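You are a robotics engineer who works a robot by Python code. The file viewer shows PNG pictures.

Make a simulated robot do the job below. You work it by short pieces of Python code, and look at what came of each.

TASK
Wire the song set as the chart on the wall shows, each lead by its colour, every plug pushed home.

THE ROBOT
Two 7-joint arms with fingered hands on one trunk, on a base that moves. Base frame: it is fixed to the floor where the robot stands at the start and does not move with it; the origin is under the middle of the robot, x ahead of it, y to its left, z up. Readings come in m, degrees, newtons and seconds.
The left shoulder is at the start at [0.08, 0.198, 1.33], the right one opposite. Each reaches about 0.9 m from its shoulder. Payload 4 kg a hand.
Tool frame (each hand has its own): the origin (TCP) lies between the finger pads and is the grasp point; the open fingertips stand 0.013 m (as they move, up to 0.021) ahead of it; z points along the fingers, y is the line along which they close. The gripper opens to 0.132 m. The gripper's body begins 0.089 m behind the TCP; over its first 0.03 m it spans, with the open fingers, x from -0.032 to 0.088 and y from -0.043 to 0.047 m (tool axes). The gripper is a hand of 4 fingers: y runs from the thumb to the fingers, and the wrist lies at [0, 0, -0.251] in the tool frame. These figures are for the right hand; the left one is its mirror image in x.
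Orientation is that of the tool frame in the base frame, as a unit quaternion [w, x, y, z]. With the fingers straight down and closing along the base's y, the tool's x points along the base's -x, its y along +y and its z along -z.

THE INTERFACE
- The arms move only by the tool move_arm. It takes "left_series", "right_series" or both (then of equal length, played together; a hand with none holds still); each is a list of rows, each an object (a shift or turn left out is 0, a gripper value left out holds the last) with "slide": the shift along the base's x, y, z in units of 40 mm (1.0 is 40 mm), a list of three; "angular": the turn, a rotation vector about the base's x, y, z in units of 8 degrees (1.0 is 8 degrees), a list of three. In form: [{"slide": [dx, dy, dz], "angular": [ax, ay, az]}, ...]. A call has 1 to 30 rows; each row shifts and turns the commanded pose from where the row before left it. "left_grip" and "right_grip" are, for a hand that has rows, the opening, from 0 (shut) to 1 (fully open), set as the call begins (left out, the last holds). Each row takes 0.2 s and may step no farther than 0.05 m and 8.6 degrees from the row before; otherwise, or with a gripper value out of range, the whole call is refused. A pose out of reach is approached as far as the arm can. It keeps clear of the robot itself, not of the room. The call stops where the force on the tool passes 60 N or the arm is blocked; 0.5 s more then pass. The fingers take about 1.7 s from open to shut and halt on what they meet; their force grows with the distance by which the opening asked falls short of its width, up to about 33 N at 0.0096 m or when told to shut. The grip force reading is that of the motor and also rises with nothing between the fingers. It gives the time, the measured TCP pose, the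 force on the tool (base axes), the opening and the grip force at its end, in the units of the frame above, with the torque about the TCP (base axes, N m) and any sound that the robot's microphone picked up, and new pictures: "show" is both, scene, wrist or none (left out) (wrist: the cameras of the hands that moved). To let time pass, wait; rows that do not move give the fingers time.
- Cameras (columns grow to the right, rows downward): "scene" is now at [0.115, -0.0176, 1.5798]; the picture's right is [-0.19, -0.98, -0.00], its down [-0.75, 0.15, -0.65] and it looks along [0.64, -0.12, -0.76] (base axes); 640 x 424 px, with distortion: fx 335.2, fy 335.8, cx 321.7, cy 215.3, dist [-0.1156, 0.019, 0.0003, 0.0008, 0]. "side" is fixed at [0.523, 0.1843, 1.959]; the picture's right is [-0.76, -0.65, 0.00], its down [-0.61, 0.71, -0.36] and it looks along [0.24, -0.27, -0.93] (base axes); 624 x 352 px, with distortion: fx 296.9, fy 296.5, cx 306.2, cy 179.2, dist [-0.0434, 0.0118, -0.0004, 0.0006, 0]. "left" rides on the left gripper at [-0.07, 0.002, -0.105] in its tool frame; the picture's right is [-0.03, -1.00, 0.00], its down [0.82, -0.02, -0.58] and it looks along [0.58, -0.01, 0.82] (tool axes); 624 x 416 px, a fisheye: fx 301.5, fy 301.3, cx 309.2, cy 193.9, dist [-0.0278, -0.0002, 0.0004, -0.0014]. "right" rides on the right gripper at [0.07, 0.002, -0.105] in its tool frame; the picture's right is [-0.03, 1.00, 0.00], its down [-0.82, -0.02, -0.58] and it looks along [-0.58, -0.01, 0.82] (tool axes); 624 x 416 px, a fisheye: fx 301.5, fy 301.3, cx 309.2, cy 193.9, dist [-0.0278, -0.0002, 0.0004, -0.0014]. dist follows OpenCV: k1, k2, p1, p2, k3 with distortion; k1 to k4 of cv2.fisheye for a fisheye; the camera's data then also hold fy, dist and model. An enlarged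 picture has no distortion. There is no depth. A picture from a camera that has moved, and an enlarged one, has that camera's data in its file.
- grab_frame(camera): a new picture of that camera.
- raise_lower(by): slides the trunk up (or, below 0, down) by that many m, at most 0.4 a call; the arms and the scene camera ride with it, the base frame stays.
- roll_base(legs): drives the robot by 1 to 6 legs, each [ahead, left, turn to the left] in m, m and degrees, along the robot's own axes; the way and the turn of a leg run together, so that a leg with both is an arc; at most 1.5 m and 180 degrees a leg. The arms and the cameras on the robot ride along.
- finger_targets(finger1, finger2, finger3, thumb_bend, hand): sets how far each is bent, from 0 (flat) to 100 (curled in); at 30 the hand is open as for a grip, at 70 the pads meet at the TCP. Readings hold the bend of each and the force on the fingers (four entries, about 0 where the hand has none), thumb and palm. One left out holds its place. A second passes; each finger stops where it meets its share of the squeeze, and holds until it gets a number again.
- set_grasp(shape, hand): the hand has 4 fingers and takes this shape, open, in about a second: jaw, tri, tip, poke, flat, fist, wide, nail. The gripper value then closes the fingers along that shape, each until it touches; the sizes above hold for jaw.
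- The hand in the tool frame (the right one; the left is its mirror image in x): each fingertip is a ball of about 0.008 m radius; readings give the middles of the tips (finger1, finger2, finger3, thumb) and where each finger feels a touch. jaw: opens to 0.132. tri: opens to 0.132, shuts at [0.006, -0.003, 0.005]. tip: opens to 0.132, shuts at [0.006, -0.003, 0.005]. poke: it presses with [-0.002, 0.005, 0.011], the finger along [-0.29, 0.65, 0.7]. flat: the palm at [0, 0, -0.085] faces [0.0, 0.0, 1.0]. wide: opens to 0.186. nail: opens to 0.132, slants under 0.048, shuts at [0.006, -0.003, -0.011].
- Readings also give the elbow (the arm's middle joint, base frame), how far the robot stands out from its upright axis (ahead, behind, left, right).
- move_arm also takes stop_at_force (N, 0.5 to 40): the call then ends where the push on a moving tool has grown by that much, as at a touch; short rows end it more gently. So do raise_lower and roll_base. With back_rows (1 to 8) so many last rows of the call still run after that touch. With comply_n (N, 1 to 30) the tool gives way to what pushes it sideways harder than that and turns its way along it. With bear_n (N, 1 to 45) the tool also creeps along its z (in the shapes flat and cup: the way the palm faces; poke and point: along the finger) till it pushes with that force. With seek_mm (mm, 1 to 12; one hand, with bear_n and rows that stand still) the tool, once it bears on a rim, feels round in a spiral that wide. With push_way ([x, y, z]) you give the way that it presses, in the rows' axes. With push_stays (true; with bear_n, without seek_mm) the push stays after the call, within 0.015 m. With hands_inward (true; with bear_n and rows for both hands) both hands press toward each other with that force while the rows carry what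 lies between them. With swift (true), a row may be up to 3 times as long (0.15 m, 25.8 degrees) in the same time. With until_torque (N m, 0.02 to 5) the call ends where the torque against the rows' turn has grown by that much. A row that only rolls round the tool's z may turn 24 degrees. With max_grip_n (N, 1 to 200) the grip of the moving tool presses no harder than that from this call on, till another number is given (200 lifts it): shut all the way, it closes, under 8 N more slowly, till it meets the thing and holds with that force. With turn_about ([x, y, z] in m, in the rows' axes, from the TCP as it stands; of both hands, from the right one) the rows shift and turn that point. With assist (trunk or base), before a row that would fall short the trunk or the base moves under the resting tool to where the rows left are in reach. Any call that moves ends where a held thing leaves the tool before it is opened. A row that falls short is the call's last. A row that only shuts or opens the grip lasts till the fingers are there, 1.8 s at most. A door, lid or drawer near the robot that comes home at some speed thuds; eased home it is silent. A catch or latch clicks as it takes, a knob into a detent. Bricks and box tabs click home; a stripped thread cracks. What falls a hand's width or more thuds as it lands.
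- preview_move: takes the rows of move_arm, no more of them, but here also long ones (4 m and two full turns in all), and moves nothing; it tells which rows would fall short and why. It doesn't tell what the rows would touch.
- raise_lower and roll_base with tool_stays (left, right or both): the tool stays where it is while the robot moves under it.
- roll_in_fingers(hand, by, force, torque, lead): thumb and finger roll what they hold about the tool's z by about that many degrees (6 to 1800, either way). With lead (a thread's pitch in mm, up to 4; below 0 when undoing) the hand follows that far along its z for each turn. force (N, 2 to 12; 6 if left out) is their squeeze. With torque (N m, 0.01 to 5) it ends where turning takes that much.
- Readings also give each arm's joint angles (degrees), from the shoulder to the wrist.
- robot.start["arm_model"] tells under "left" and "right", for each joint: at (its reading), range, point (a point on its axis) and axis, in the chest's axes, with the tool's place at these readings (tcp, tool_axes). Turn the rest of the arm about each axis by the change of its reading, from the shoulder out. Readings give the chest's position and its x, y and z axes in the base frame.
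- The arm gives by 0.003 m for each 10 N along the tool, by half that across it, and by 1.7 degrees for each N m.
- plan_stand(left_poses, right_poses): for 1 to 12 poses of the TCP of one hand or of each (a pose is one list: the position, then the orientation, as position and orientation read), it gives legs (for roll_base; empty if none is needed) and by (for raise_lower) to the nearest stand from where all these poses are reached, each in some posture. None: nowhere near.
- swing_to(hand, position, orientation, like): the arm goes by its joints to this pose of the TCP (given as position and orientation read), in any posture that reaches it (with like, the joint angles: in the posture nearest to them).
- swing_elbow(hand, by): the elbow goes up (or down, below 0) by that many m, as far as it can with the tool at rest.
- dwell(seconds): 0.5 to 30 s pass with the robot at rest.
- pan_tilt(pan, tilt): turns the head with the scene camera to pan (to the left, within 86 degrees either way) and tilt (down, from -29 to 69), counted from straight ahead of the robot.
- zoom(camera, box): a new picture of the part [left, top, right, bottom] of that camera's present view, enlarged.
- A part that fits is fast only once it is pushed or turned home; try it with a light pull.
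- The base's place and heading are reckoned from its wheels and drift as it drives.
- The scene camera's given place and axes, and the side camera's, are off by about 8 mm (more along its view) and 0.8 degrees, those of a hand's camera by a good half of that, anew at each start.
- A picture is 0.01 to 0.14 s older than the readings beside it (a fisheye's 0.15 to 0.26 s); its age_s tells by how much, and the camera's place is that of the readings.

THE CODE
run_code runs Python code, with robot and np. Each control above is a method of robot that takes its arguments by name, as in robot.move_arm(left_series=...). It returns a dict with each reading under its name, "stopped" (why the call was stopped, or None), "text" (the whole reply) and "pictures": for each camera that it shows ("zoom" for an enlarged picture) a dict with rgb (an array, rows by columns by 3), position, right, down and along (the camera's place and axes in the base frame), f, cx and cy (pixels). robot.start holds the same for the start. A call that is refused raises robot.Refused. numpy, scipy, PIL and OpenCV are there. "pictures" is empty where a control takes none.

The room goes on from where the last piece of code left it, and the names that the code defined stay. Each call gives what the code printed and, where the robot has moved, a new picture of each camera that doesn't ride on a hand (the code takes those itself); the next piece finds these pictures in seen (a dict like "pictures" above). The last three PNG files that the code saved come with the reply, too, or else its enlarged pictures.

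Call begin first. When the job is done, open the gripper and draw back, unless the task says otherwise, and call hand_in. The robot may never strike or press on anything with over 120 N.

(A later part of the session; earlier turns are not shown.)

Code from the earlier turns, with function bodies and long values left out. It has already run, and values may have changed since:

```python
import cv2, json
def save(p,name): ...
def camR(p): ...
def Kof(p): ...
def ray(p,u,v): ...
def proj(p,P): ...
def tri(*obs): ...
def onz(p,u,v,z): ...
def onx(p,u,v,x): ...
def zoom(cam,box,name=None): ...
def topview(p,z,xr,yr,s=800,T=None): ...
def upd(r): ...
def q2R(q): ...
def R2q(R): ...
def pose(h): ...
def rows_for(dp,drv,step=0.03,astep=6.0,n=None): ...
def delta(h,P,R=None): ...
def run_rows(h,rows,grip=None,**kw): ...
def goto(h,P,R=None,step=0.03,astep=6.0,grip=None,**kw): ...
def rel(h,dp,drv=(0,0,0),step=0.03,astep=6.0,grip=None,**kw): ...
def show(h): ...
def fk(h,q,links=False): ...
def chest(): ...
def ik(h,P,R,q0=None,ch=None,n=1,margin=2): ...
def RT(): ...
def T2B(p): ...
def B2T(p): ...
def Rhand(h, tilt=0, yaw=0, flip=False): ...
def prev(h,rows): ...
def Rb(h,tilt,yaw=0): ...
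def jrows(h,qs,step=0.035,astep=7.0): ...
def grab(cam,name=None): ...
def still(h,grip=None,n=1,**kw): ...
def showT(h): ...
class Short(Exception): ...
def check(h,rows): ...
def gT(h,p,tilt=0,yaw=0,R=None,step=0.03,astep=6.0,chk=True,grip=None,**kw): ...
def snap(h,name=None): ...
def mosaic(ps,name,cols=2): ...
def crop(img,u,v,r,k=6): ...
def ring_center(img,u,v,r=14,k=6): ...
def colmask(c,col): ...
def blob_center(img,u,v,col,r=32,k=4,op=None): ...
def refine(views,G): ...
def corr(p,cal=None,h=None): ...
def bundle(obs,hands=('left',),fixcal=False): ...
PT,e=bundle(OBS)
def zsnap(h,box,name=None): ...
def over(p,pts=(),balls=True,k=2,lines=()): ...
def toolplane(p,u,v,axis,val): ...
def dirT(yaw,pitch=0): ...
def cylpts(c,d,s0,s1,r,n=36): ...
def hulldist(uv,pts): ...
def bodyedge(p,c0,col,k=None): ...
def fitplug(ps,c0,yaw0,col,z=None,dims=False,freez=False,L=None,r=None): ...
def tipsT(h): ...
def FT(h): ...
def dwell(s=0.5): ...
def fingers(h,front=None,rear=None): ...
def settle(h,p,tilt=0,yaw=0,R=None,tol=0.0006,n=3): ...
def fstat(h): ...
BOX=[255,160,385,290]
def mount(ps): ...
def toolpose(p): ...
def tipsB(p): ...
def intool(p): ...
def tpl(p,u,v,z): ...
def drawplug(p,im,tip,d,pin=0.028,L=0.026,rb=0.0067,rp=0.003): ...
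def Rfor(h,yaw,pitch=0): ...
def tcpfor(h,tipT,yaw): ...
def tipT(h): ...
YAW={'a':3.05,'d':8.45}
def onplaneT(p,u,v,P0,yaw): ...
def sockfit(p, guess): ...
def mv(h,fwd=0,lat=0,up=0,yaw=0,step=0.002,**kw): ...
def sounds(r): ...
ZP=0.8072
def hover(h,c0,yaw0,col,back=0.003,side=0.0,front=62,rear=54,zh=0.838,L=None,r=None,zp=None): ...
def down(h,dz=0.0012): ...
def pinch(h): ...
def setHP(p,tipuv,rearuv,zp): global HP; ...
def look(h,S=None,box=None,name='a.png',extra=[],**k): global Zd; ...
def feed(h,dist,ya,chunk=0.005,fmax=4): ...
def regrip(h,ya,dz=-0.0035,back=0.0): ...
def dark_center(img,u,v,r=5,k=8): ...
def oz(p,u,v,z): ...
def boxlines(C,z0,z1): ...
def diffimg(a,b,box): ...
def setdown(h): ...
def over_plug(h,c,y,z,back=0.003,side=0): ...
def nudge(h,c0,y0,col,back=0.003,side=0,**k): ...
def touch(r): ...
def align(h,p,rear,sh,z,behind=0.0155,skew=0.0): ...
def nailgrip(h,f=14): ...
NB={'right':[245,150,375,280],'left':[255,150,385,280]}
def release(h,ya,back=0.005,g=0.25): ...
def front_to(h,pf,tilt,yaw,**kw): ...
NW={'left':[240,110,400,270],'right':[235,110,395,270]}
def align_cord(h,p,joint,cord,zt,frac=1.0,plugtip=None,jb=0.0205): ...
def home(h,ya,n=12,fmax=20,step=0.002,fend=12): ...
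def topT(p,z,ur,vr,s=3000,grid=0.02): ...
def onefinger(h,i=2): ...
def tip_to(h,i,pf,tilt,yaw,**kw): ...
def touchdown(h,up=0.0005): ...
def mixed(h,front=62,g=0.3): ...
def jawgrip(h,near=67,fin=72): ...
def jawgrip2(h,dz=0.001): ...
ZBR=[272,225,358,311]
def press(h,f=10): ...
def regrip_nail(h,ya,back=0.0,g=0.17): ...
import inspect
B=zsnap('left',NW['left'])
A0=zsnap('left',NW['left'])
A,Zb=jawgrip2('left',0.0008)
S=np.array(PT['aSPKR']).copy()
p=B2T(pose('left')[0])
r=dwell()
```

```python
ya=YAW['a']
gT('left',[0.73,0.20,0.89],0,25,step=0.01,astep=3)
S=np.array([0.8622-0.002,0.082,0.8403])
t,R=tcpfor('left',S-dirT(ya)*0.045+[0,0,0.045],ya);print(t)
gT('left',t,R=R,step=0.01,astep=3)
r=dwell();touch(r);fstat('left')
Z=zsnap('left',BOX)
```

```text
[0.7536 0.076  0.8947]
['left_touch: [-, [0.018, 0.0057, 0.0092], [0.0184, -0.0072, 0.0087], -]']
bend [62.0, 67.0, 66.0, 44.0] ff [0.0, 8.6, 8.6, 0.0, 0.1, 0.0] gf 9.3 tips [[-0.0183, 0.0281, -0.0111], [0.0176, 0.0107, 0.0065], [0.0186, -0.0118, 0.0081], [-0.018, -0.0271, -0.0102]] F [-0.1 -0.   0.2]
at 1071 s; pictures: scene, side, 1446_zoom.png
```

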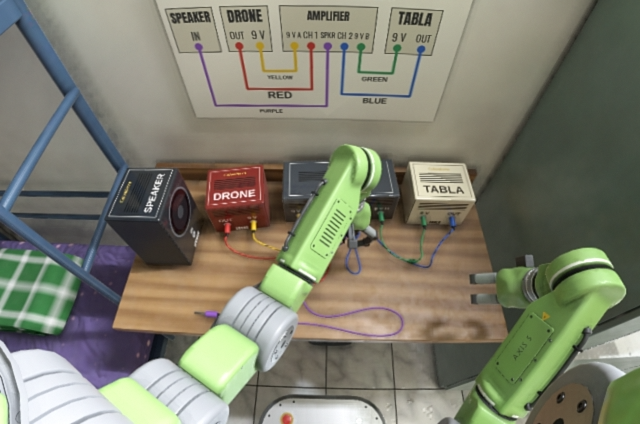

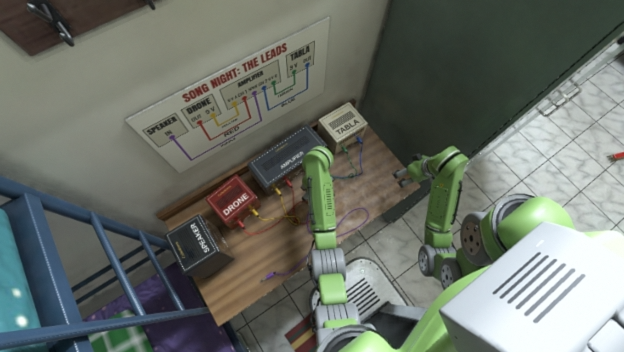

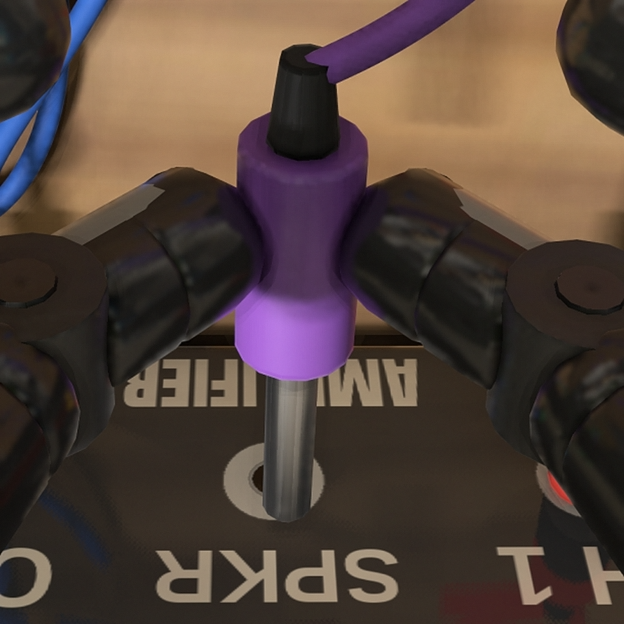

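```python
t,R=tcpfor('left',S-dirT(ya)*0.035,ya)
gT('left',t,R=R,step=0.005,astep=2,stop_at_force=4);dwell();print(tipT('left'),FT('left'))
Z1=zsnap('left',BOX)
t,R=tcpfor('left',S-dirT(ya)*0.008,ya)
gT('left',t,R=R,step=0.003,astep=2,stop_at_force=3);dwell();print(tipT('left'),FT('left'))
look('left',S,box=ZBR,extra=[Z1])
```

```text
[0.8261 0.0795 0.8391] [ 0.9 -1.2  0.7]
[0.851  0.0823 0.84  ] [-1.1 -0.6  0.5]
at 1077 s; pictures: scene, side, a.png
```

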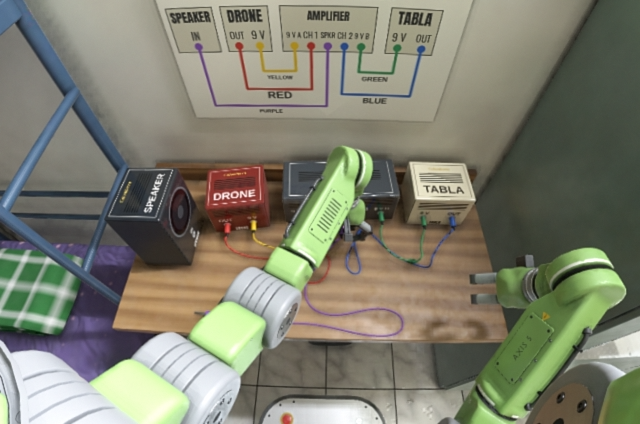

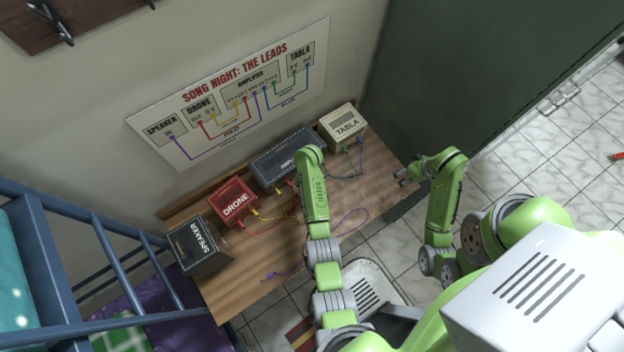

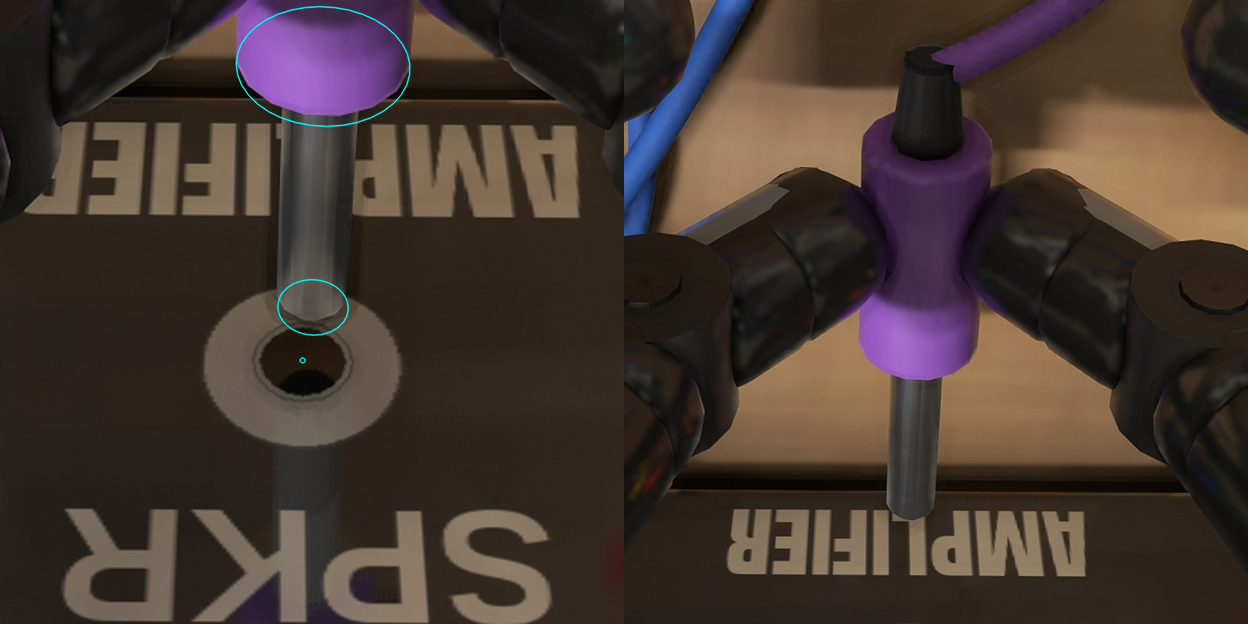

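```python
mv('left',0.001,-0.0005,0.0015,ya,step=0.001);dwell();print(tipT('left'),FT('left'))
look('left',S,box=ZBR)
```

```text
[0.8529 0.0819 0.8417] [-0.2  0.3  0.2]
at 1078 s; pictures: scene, side, a.png
```

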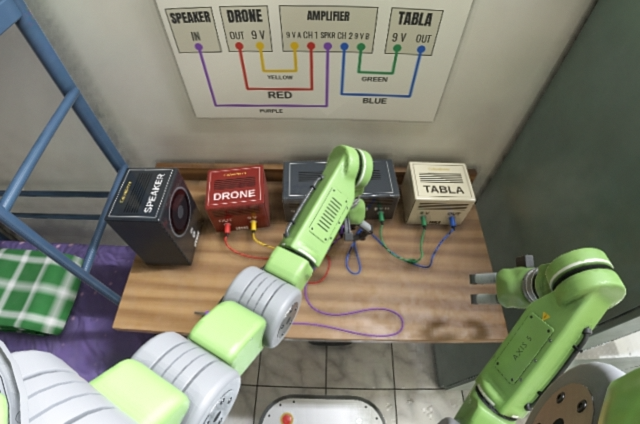

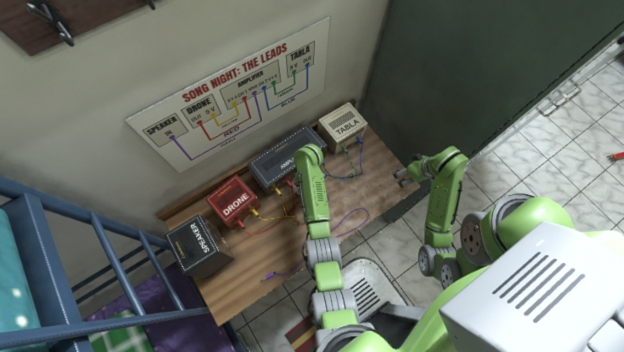

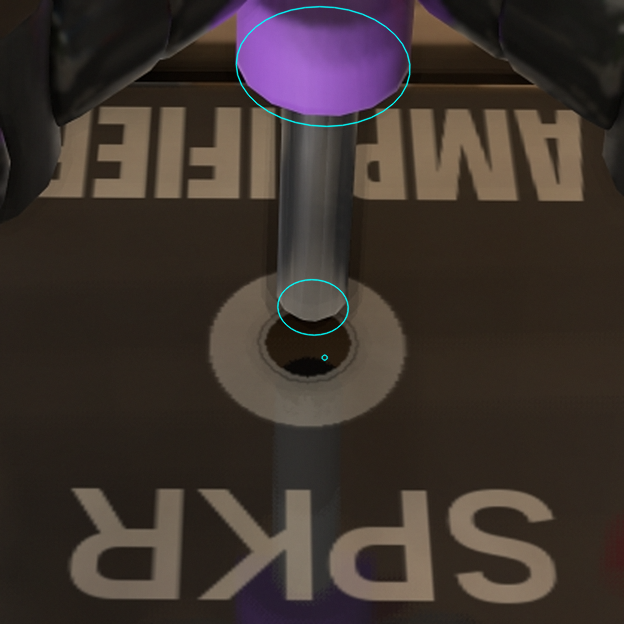

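```python
mv('left',0.0,0,0.0002,ya,step=0.001)
feed('left',0.025,ya,chunk=0.004,fmax=4.5)
look('left',S,box=BOX)
```

```text
[0.8566 0.0821 0.8422] [0.3 0.6 0. ] [8.6, 8.6]
[0.8603 0.0819 0.8434] [-0.2 -0.1  0.5] [8.7, 8.7]
[0.8634 0.0814 0.842 ] [-0.3 -0.3  0.1] [8.5, 8.8]
[0.8668 0.0817 0.8423] [-0.3 -0.2 -0.8] [8.6, 8.8]
[0.8705 0.0822 0.8428] [-4.3  0.1  0.4] [8.7, 8.8]
[0.8747 0.0837 0.8422] [-2.5 -0.4 -0.1] [8.5, 8.8]
[0.8775 0.0826 0.8427] [-6.9 -0.6  0.7] [8.9, 8.7]
at 1090 s; pictures: scene, side, a.png
```

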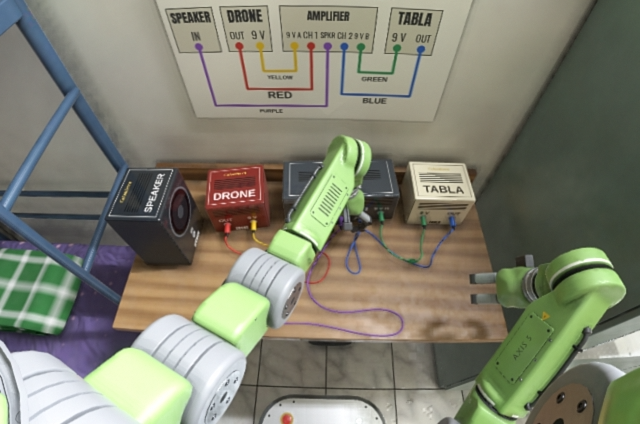

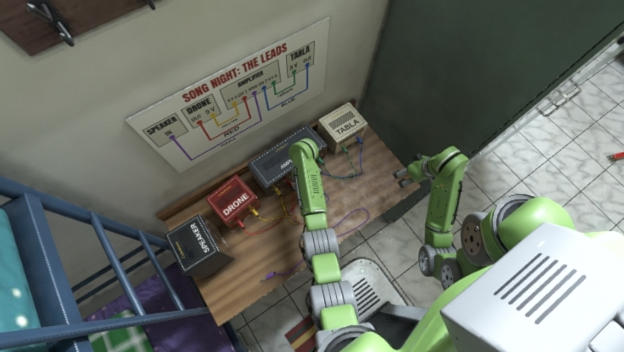

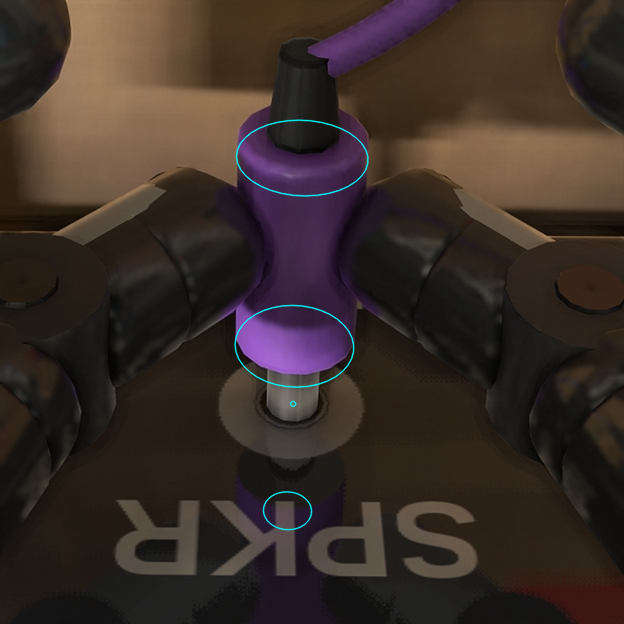

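```python
regrip_nail('left',ya,back=0.001)
Z=zsnap('left',NB['left'])
```

```text
['left_touch: [-, [0.0179, 0.0059, -0.0078], [0.0197, -0.0074, -0.0083], -]']
bend [76.0, 74.0, 73.0, 83.0] ff [0.0, 26.1, 26.9, 0.1, 0.0, 0.0] gf 32.9 tips [[-0.0181, 0.0043, -0.0094], [0.0177, 0.0111, -0.0123], [0.0182, -0.0116, -0.0126], [-0.0189, -0.0043, -0.0096]] F [ 0.1  1.3 -0.9]
at 1098 s; pictures: scene, side, 1485_zoom.png
```

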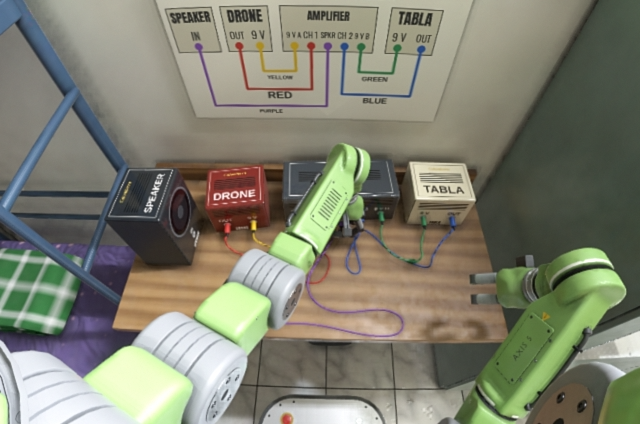

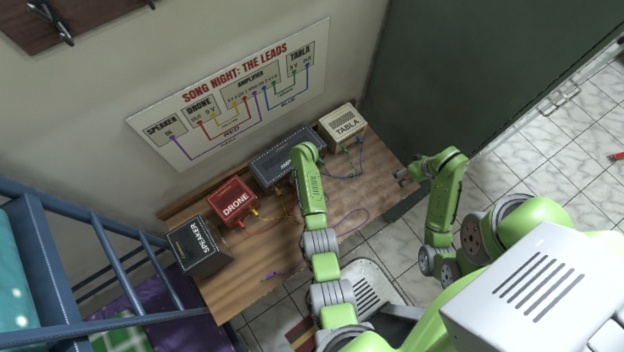

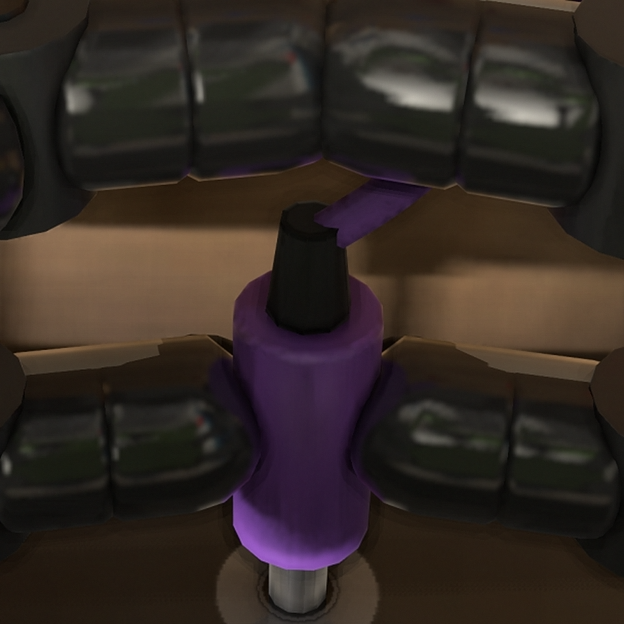

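```python
sn=home('left',ya,n=14,fmax=20,step=0.002,fend=13);print(sn)
Z=zsnap('left',NB['left'])
```

```text
0.6 [-5.1  1.8  0.8] [27.1, 28.3] []
2.1 [-8.5  0.3 -0.2] [27.7, 28.9] []
3.5 [-9.3  0.7  0.8] [29.0, 30.3] []
4.4 [-10.4   1.4   1.8] [29.1, 30.4] []
6.9 [-10.    1.6   0.6] [29.2, 30.6] []
10.3 [-8.6  0.1  1.1] [29.9, 30.1] []
12.9 [-9.3  1.  -0.4] [29.6, 30.5] ['heard: snap']
13.1 [-11.6   0.6   0.3] [29.4, 30.6] []
13.1 [-13.2   1.5   2.2] [28.8, 30.8] []
True
at 1110 s; pictures: scene, side, 1505_zoom.png
```

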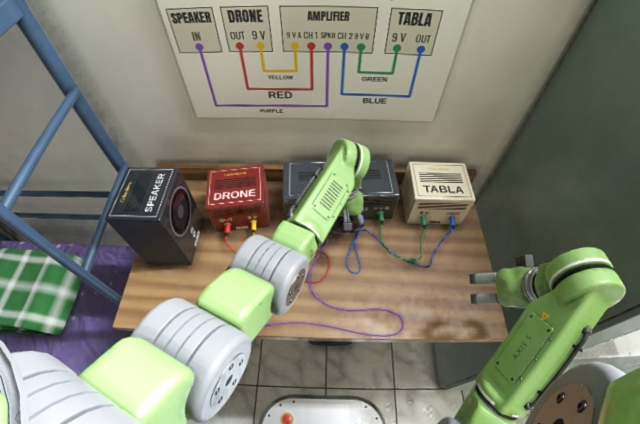

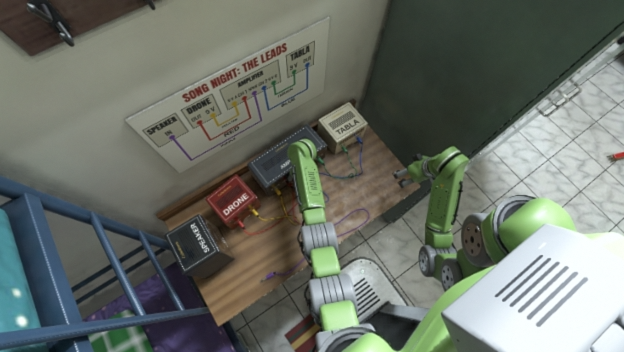

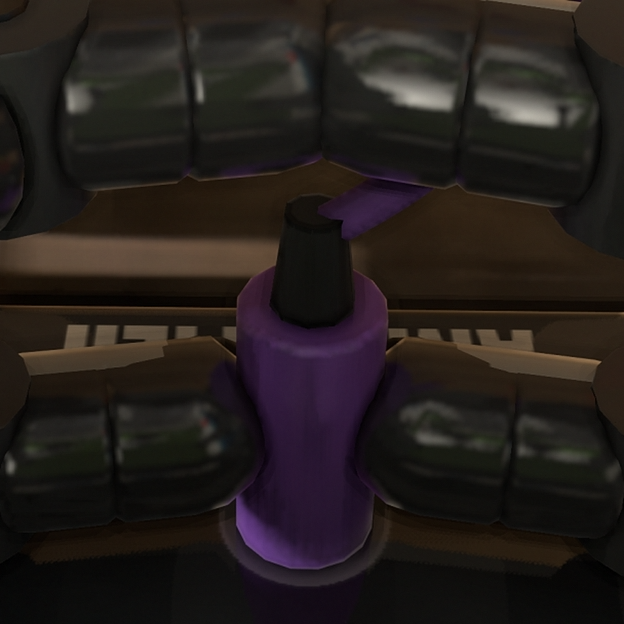

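```python
release('left',ya,back=0.006,g=0.17)
Z=zsnap('left',[200,120,420,340])
p=B2T(pose('left')[0]);print(p)
gT('left',[p[0]-0.03,p[1]+0.03,1.0],10,0,step=0.02)
gT('left',[0.66,0.33,1.03],20,0,step=0.025)
z1=zoom('scene',[270,170,510,350],'b.png');z2=zoom('side',[270,100,420,250],'c.png')
```

```text
eased [-2.1  1.2  0. ]
[0.8155 0.0784 0.9008]
at 1121 s; pictures: scene, side, b.png, c.png
```

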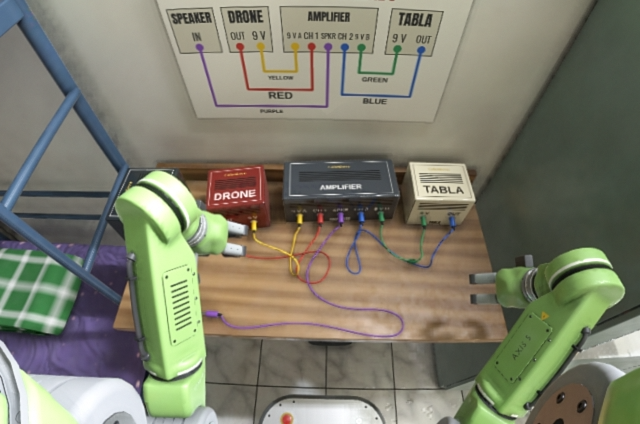

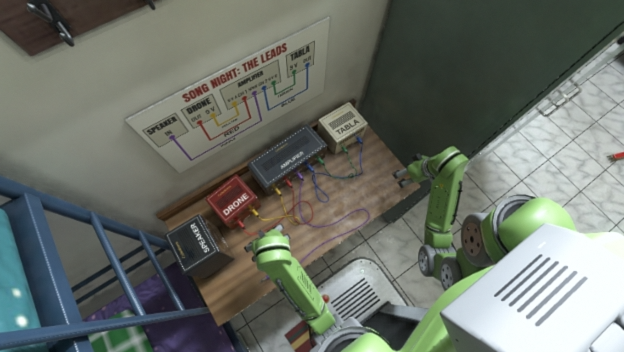

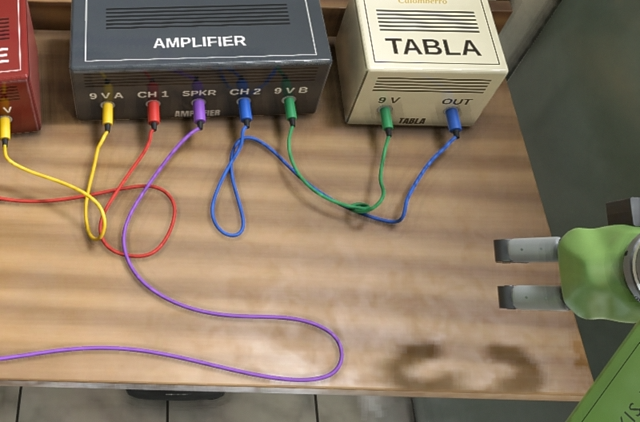

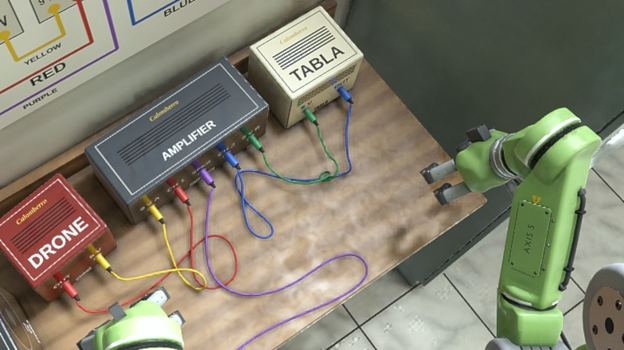

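```python
gT('right',[0.66,-0.09,0.97],0,0,step=0.02)
Rg=grab('right')
```

```text
at 1124 s; pictures: scene, side
```

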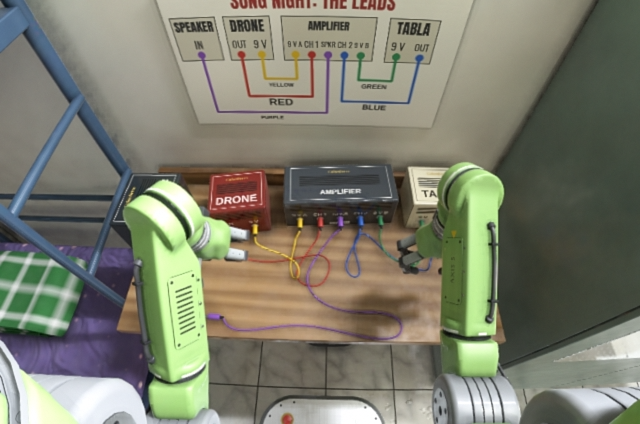

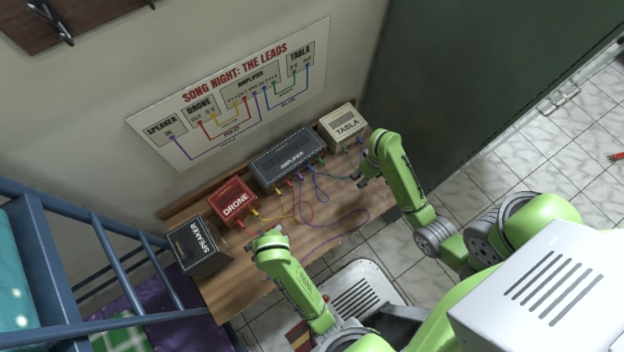

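```python
FP=[(0.689,0.013),(0.817,0.013),(0.817,-0.133),(0.689,-0.133)]
def fp(du=0,dv=0): return [(a+du,b+dv) for a,b in FP]
def topfp(p,ur=(0.54,0.88),vr=(-0.3,0.16),s=2500,du=-0.025,dv=0.005,z=0.803):
    im=topT(p,z,ur,vr,s)
    for f,c in((fp(),(255,255,0)),(fp(du,dv),(0,255,255))):
        cv2.polylines(im,[np.array([[(vr[1]-b)*s,(ur[1]-a)*s] for a,b in f],np.int32)],True,c,1,cv2.LINE_AA)
    return im
P1=snap('right')
from PIL import Image
Image.fromarray(topfp(P1)).save('b.png');Image.fromarray(over(P1,k=2,lines=boxlines(fp(-0.025,0.005),0.801,0.801))).save('c.png')
```

```text
at 1124 s; pictures: b.png, c.png
```

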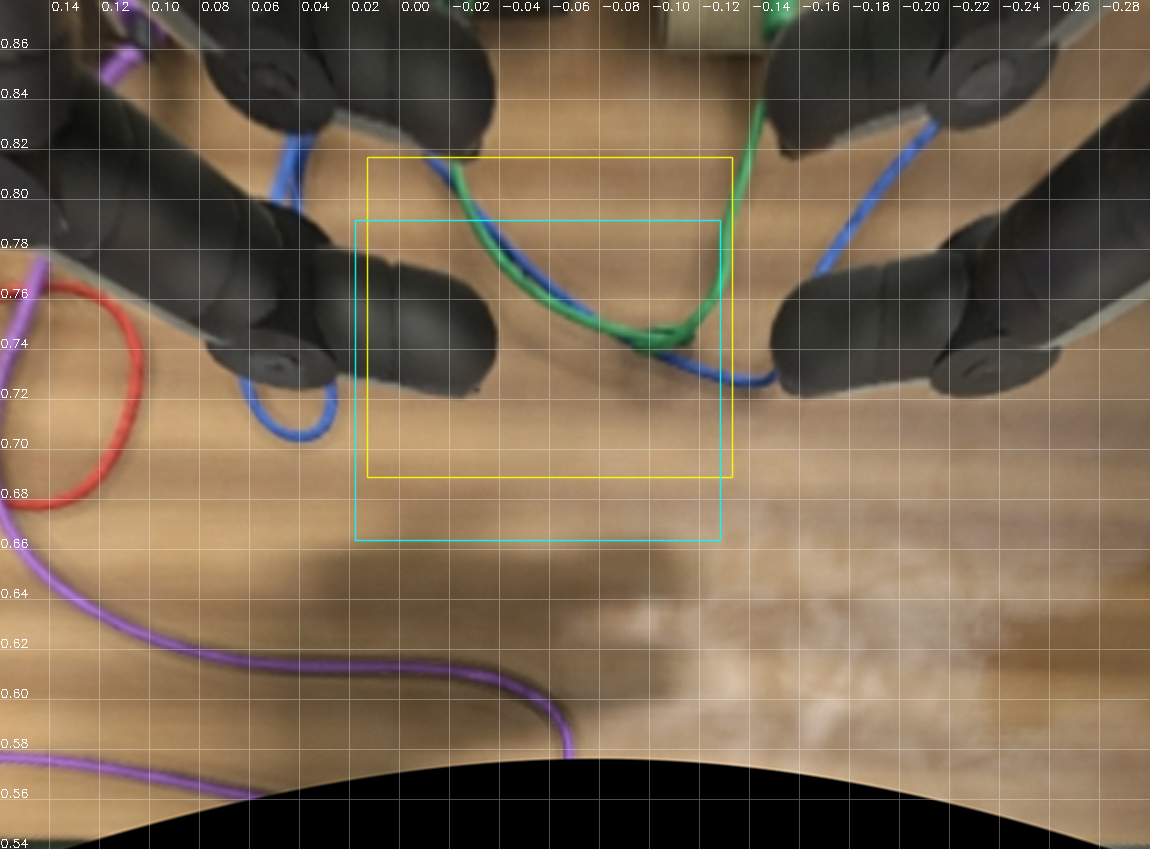

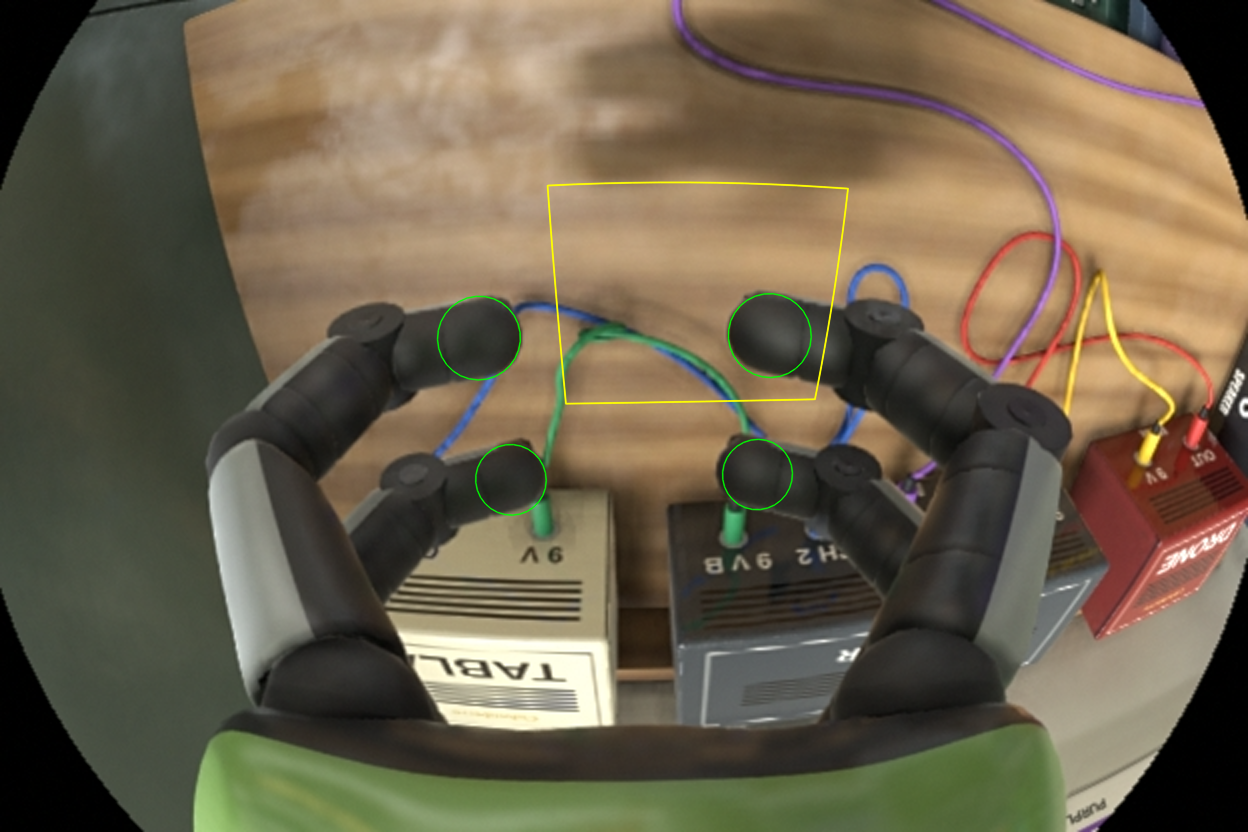

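```python
still('right',0.22,n=4)
gT('right',[0.68,-0.085,0.86],0,0,step=0.015)
gT('right',[0.68,-0.085,0.815],0,0,step=0.006,stop_at_force=4)
touchdown('right',0.0012)
print(B2T(pose('right')[0]))
r=mv('right',0.05,0,0,0,step=0.003,stop_at_force=4);dwell();print(r['stopped'],B2T(pose('right')[0]),FT('right'))
P1=snap('right')
Image.fromarray(over(P1,k=2,balls=False,lines=boxlines(fp(-0.025,0.005),0.801,0.801))).save('c.png')
z2=zoom('side',[290,110,390,200],'b.png')
```

```text
STOPPED: stopped in row 14 (right hand): the force on the tool changed by as much as was asked; the commanded pose now lies on the row's line, as far along as the tool got
tips z [0.8088 0.8087 0.8089 0.8088] [-0.2 -0.1  0. ]
[ 0.6815 -0.0855  0.7982]
None [ 0.7294 -0.0857  0.7989] [-0.6  0.9 -0.3]
at 1139 s; pictures: scene, side, c.png, b.png
```

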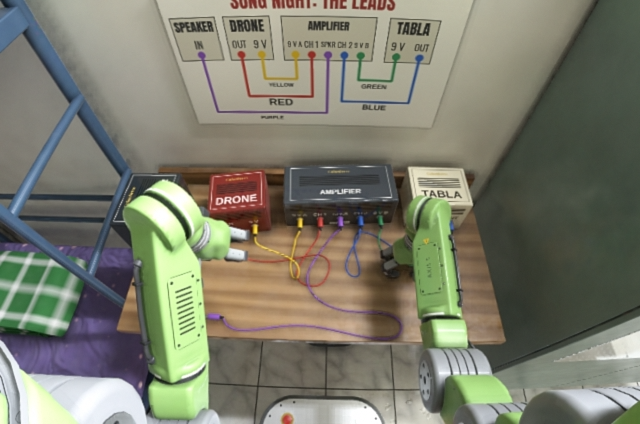

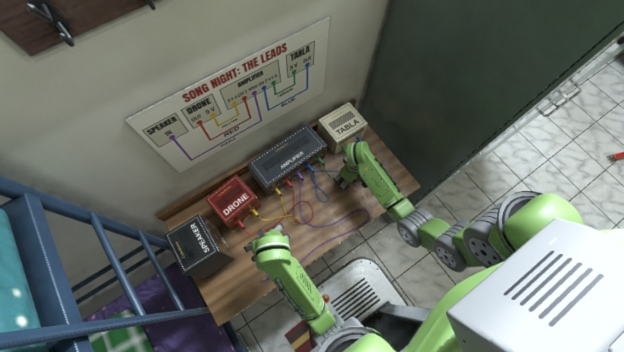

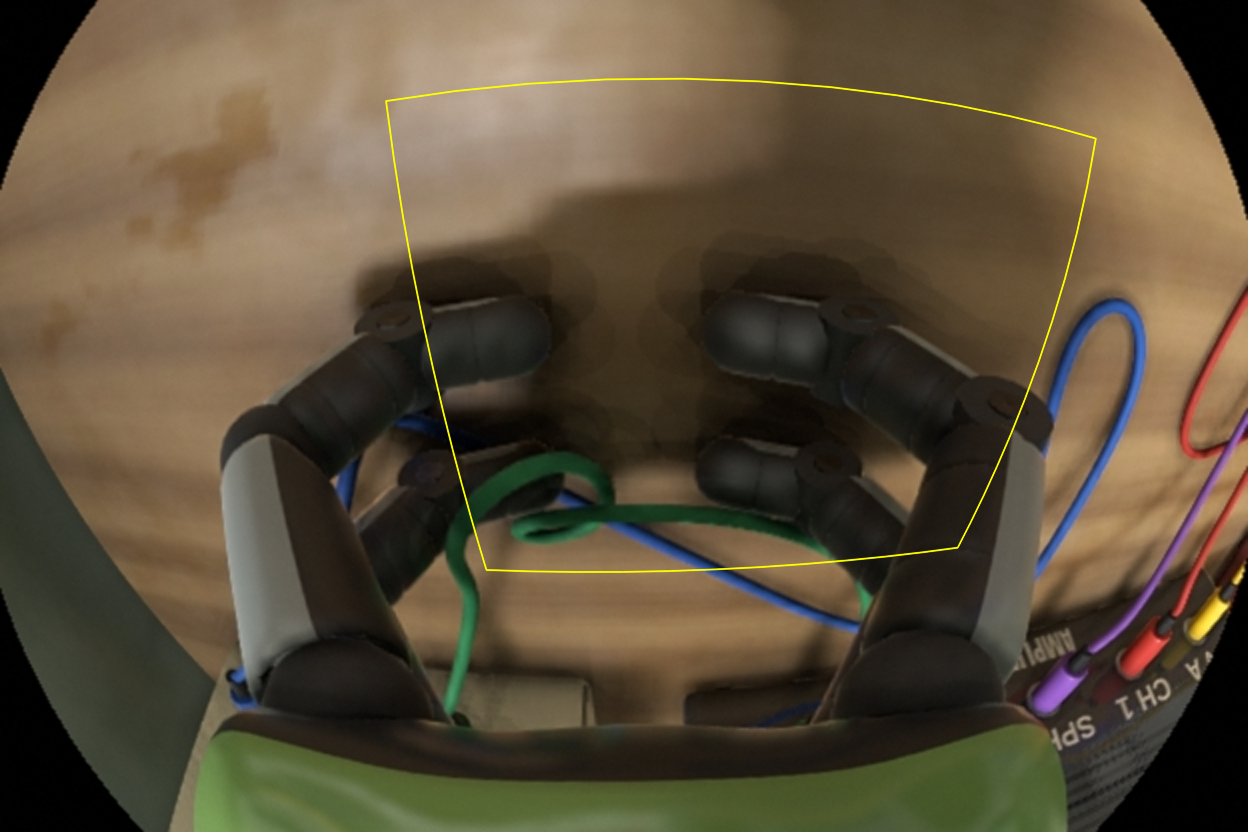

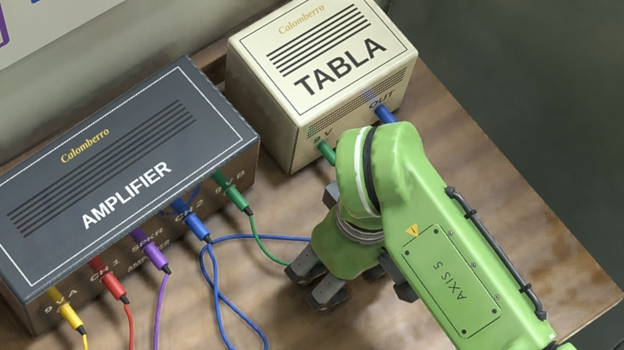

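```python
r=mv('right',0.045,0,0,0,step=0.003,stop_at_force=3);dwell();print(r['stopped'],B2T(pose('right')[0]),FT('right'))
P1=snap('right')
Image.fromarray(over(P1,k=2,balls=False,lines=boxlines(fp(-0.025,0.005),0.801,0.801))).save('c.png')
z2=zoom('side',[290,110,390,200],'b.png')
```

```text
STOPPED: stopped in row 5 (right hand): the force on the tool changed by as much as was asked; the commanded pose now lies on the row's line, as far along as the tool got
stopped in row 5 (right hand): the force on the tool changed by as much as was asked; the commanded pose now lies on the row's line, as far along as the tool got [ 0.7397 -0.088   0.7992] [-0.3  0.2  0.9]
at 1141 s; pictures: scene, side, c.png, b.png
```

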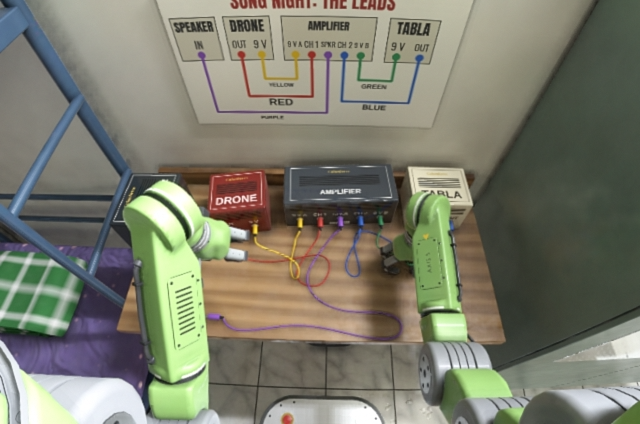

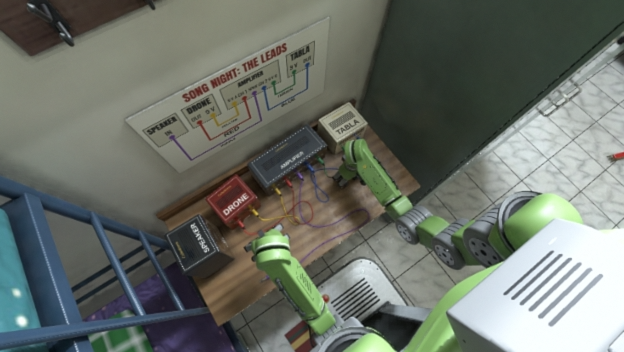

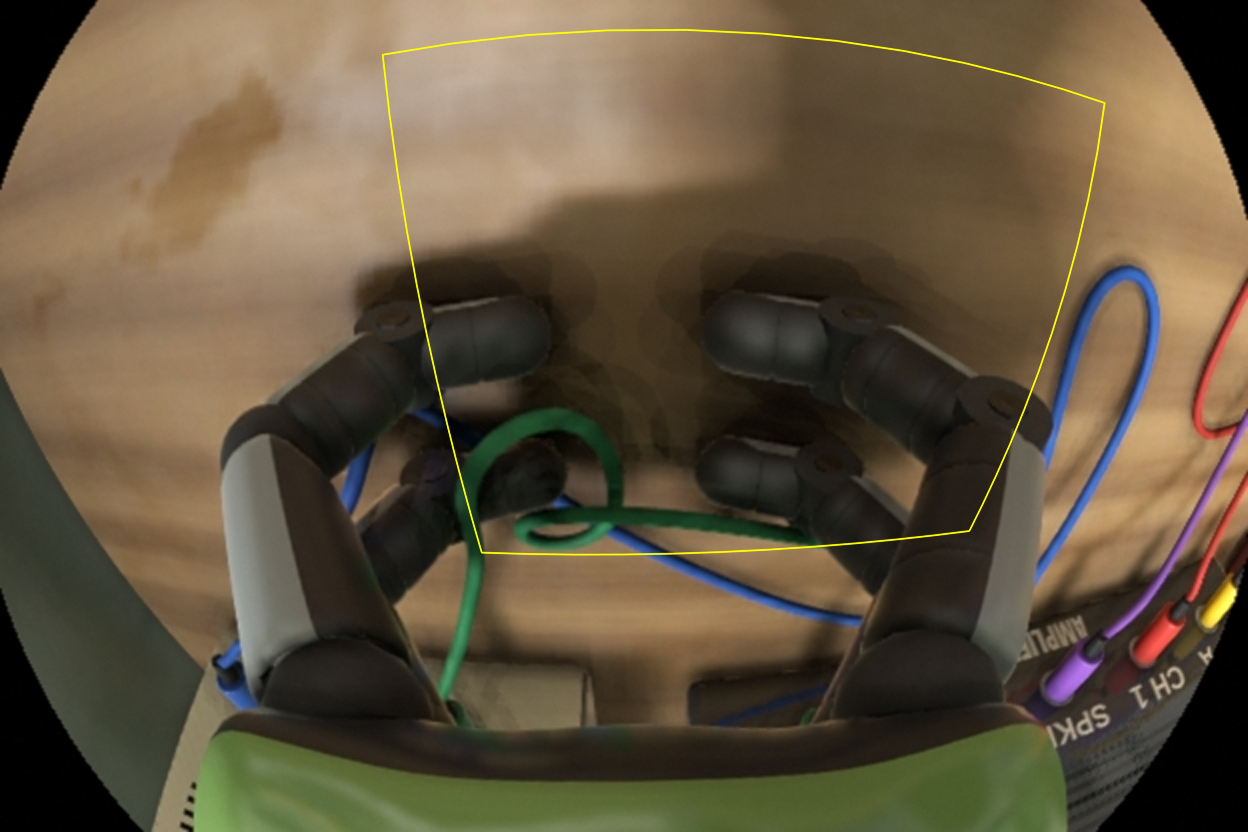

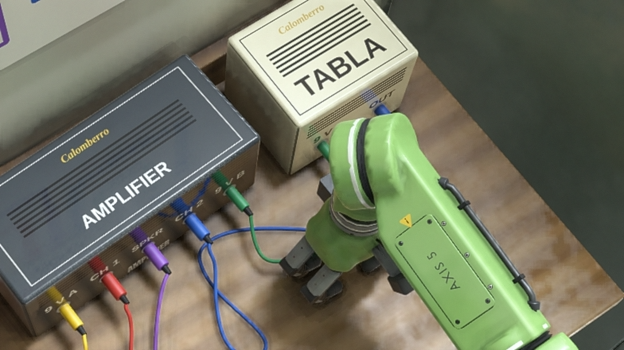

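```python
r=mv('right',-0.07,0,0.001,0,step=0.004,stop_at_force=5);dwell();print(r['stopped'],B2T(pose('right')[0]),FT('right'))
P1=snap('right')
Image.fromarray(over(P1,k=2,balls=False,lines=boxlines(fp(-0.025,0.005),0.801,0.801))).save('c.png')
z2=zoom('side',[290,110,390,200],'b.png')
```

```text
None [ 0.6697 -0.0879  0.8003] [ 0.1 -0.5  0.4]
at 1145 s; pictures: scene, side, c.png, b.png
```

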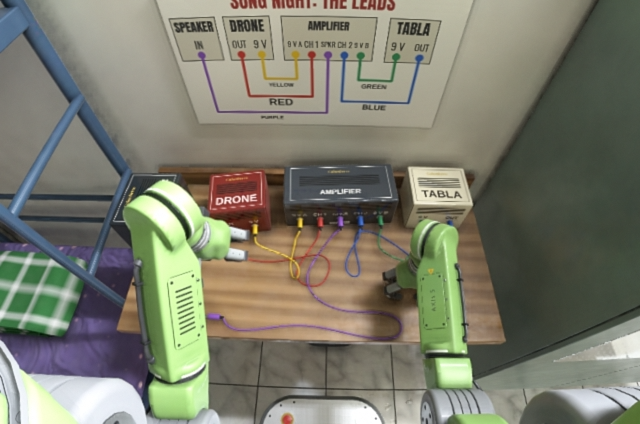

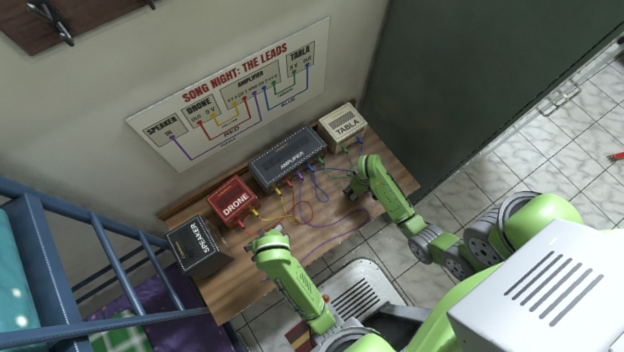

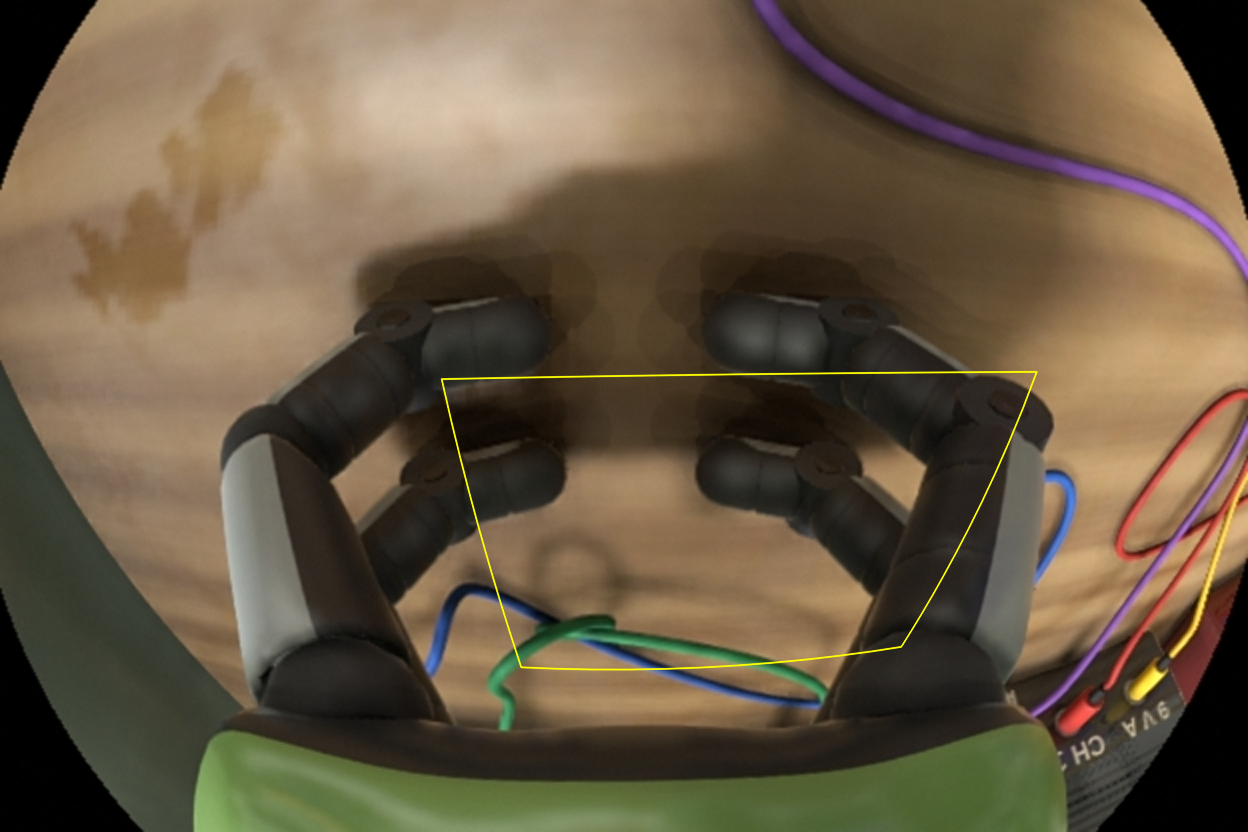

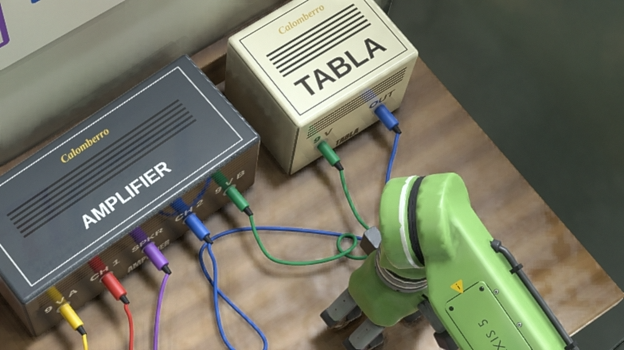

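```python
gT('right',[0.67,-0.088,0.88],0,0,step=0.012)
gT('right',[0.66,-0.09,0.97],0,0,step=0.02,grip=0.9)
dwell();P1=snap('right')
Image.fromarray(topfp(P1)).save('b.png')
Image.fromarray(over(P1,k=2,balls=False,lines=boxlines(fp(-0.025,0.005),0.801,0.801))).save('c.png')
```

```text
at 1149 s; pictures: scene, side, b.png, c.png
```

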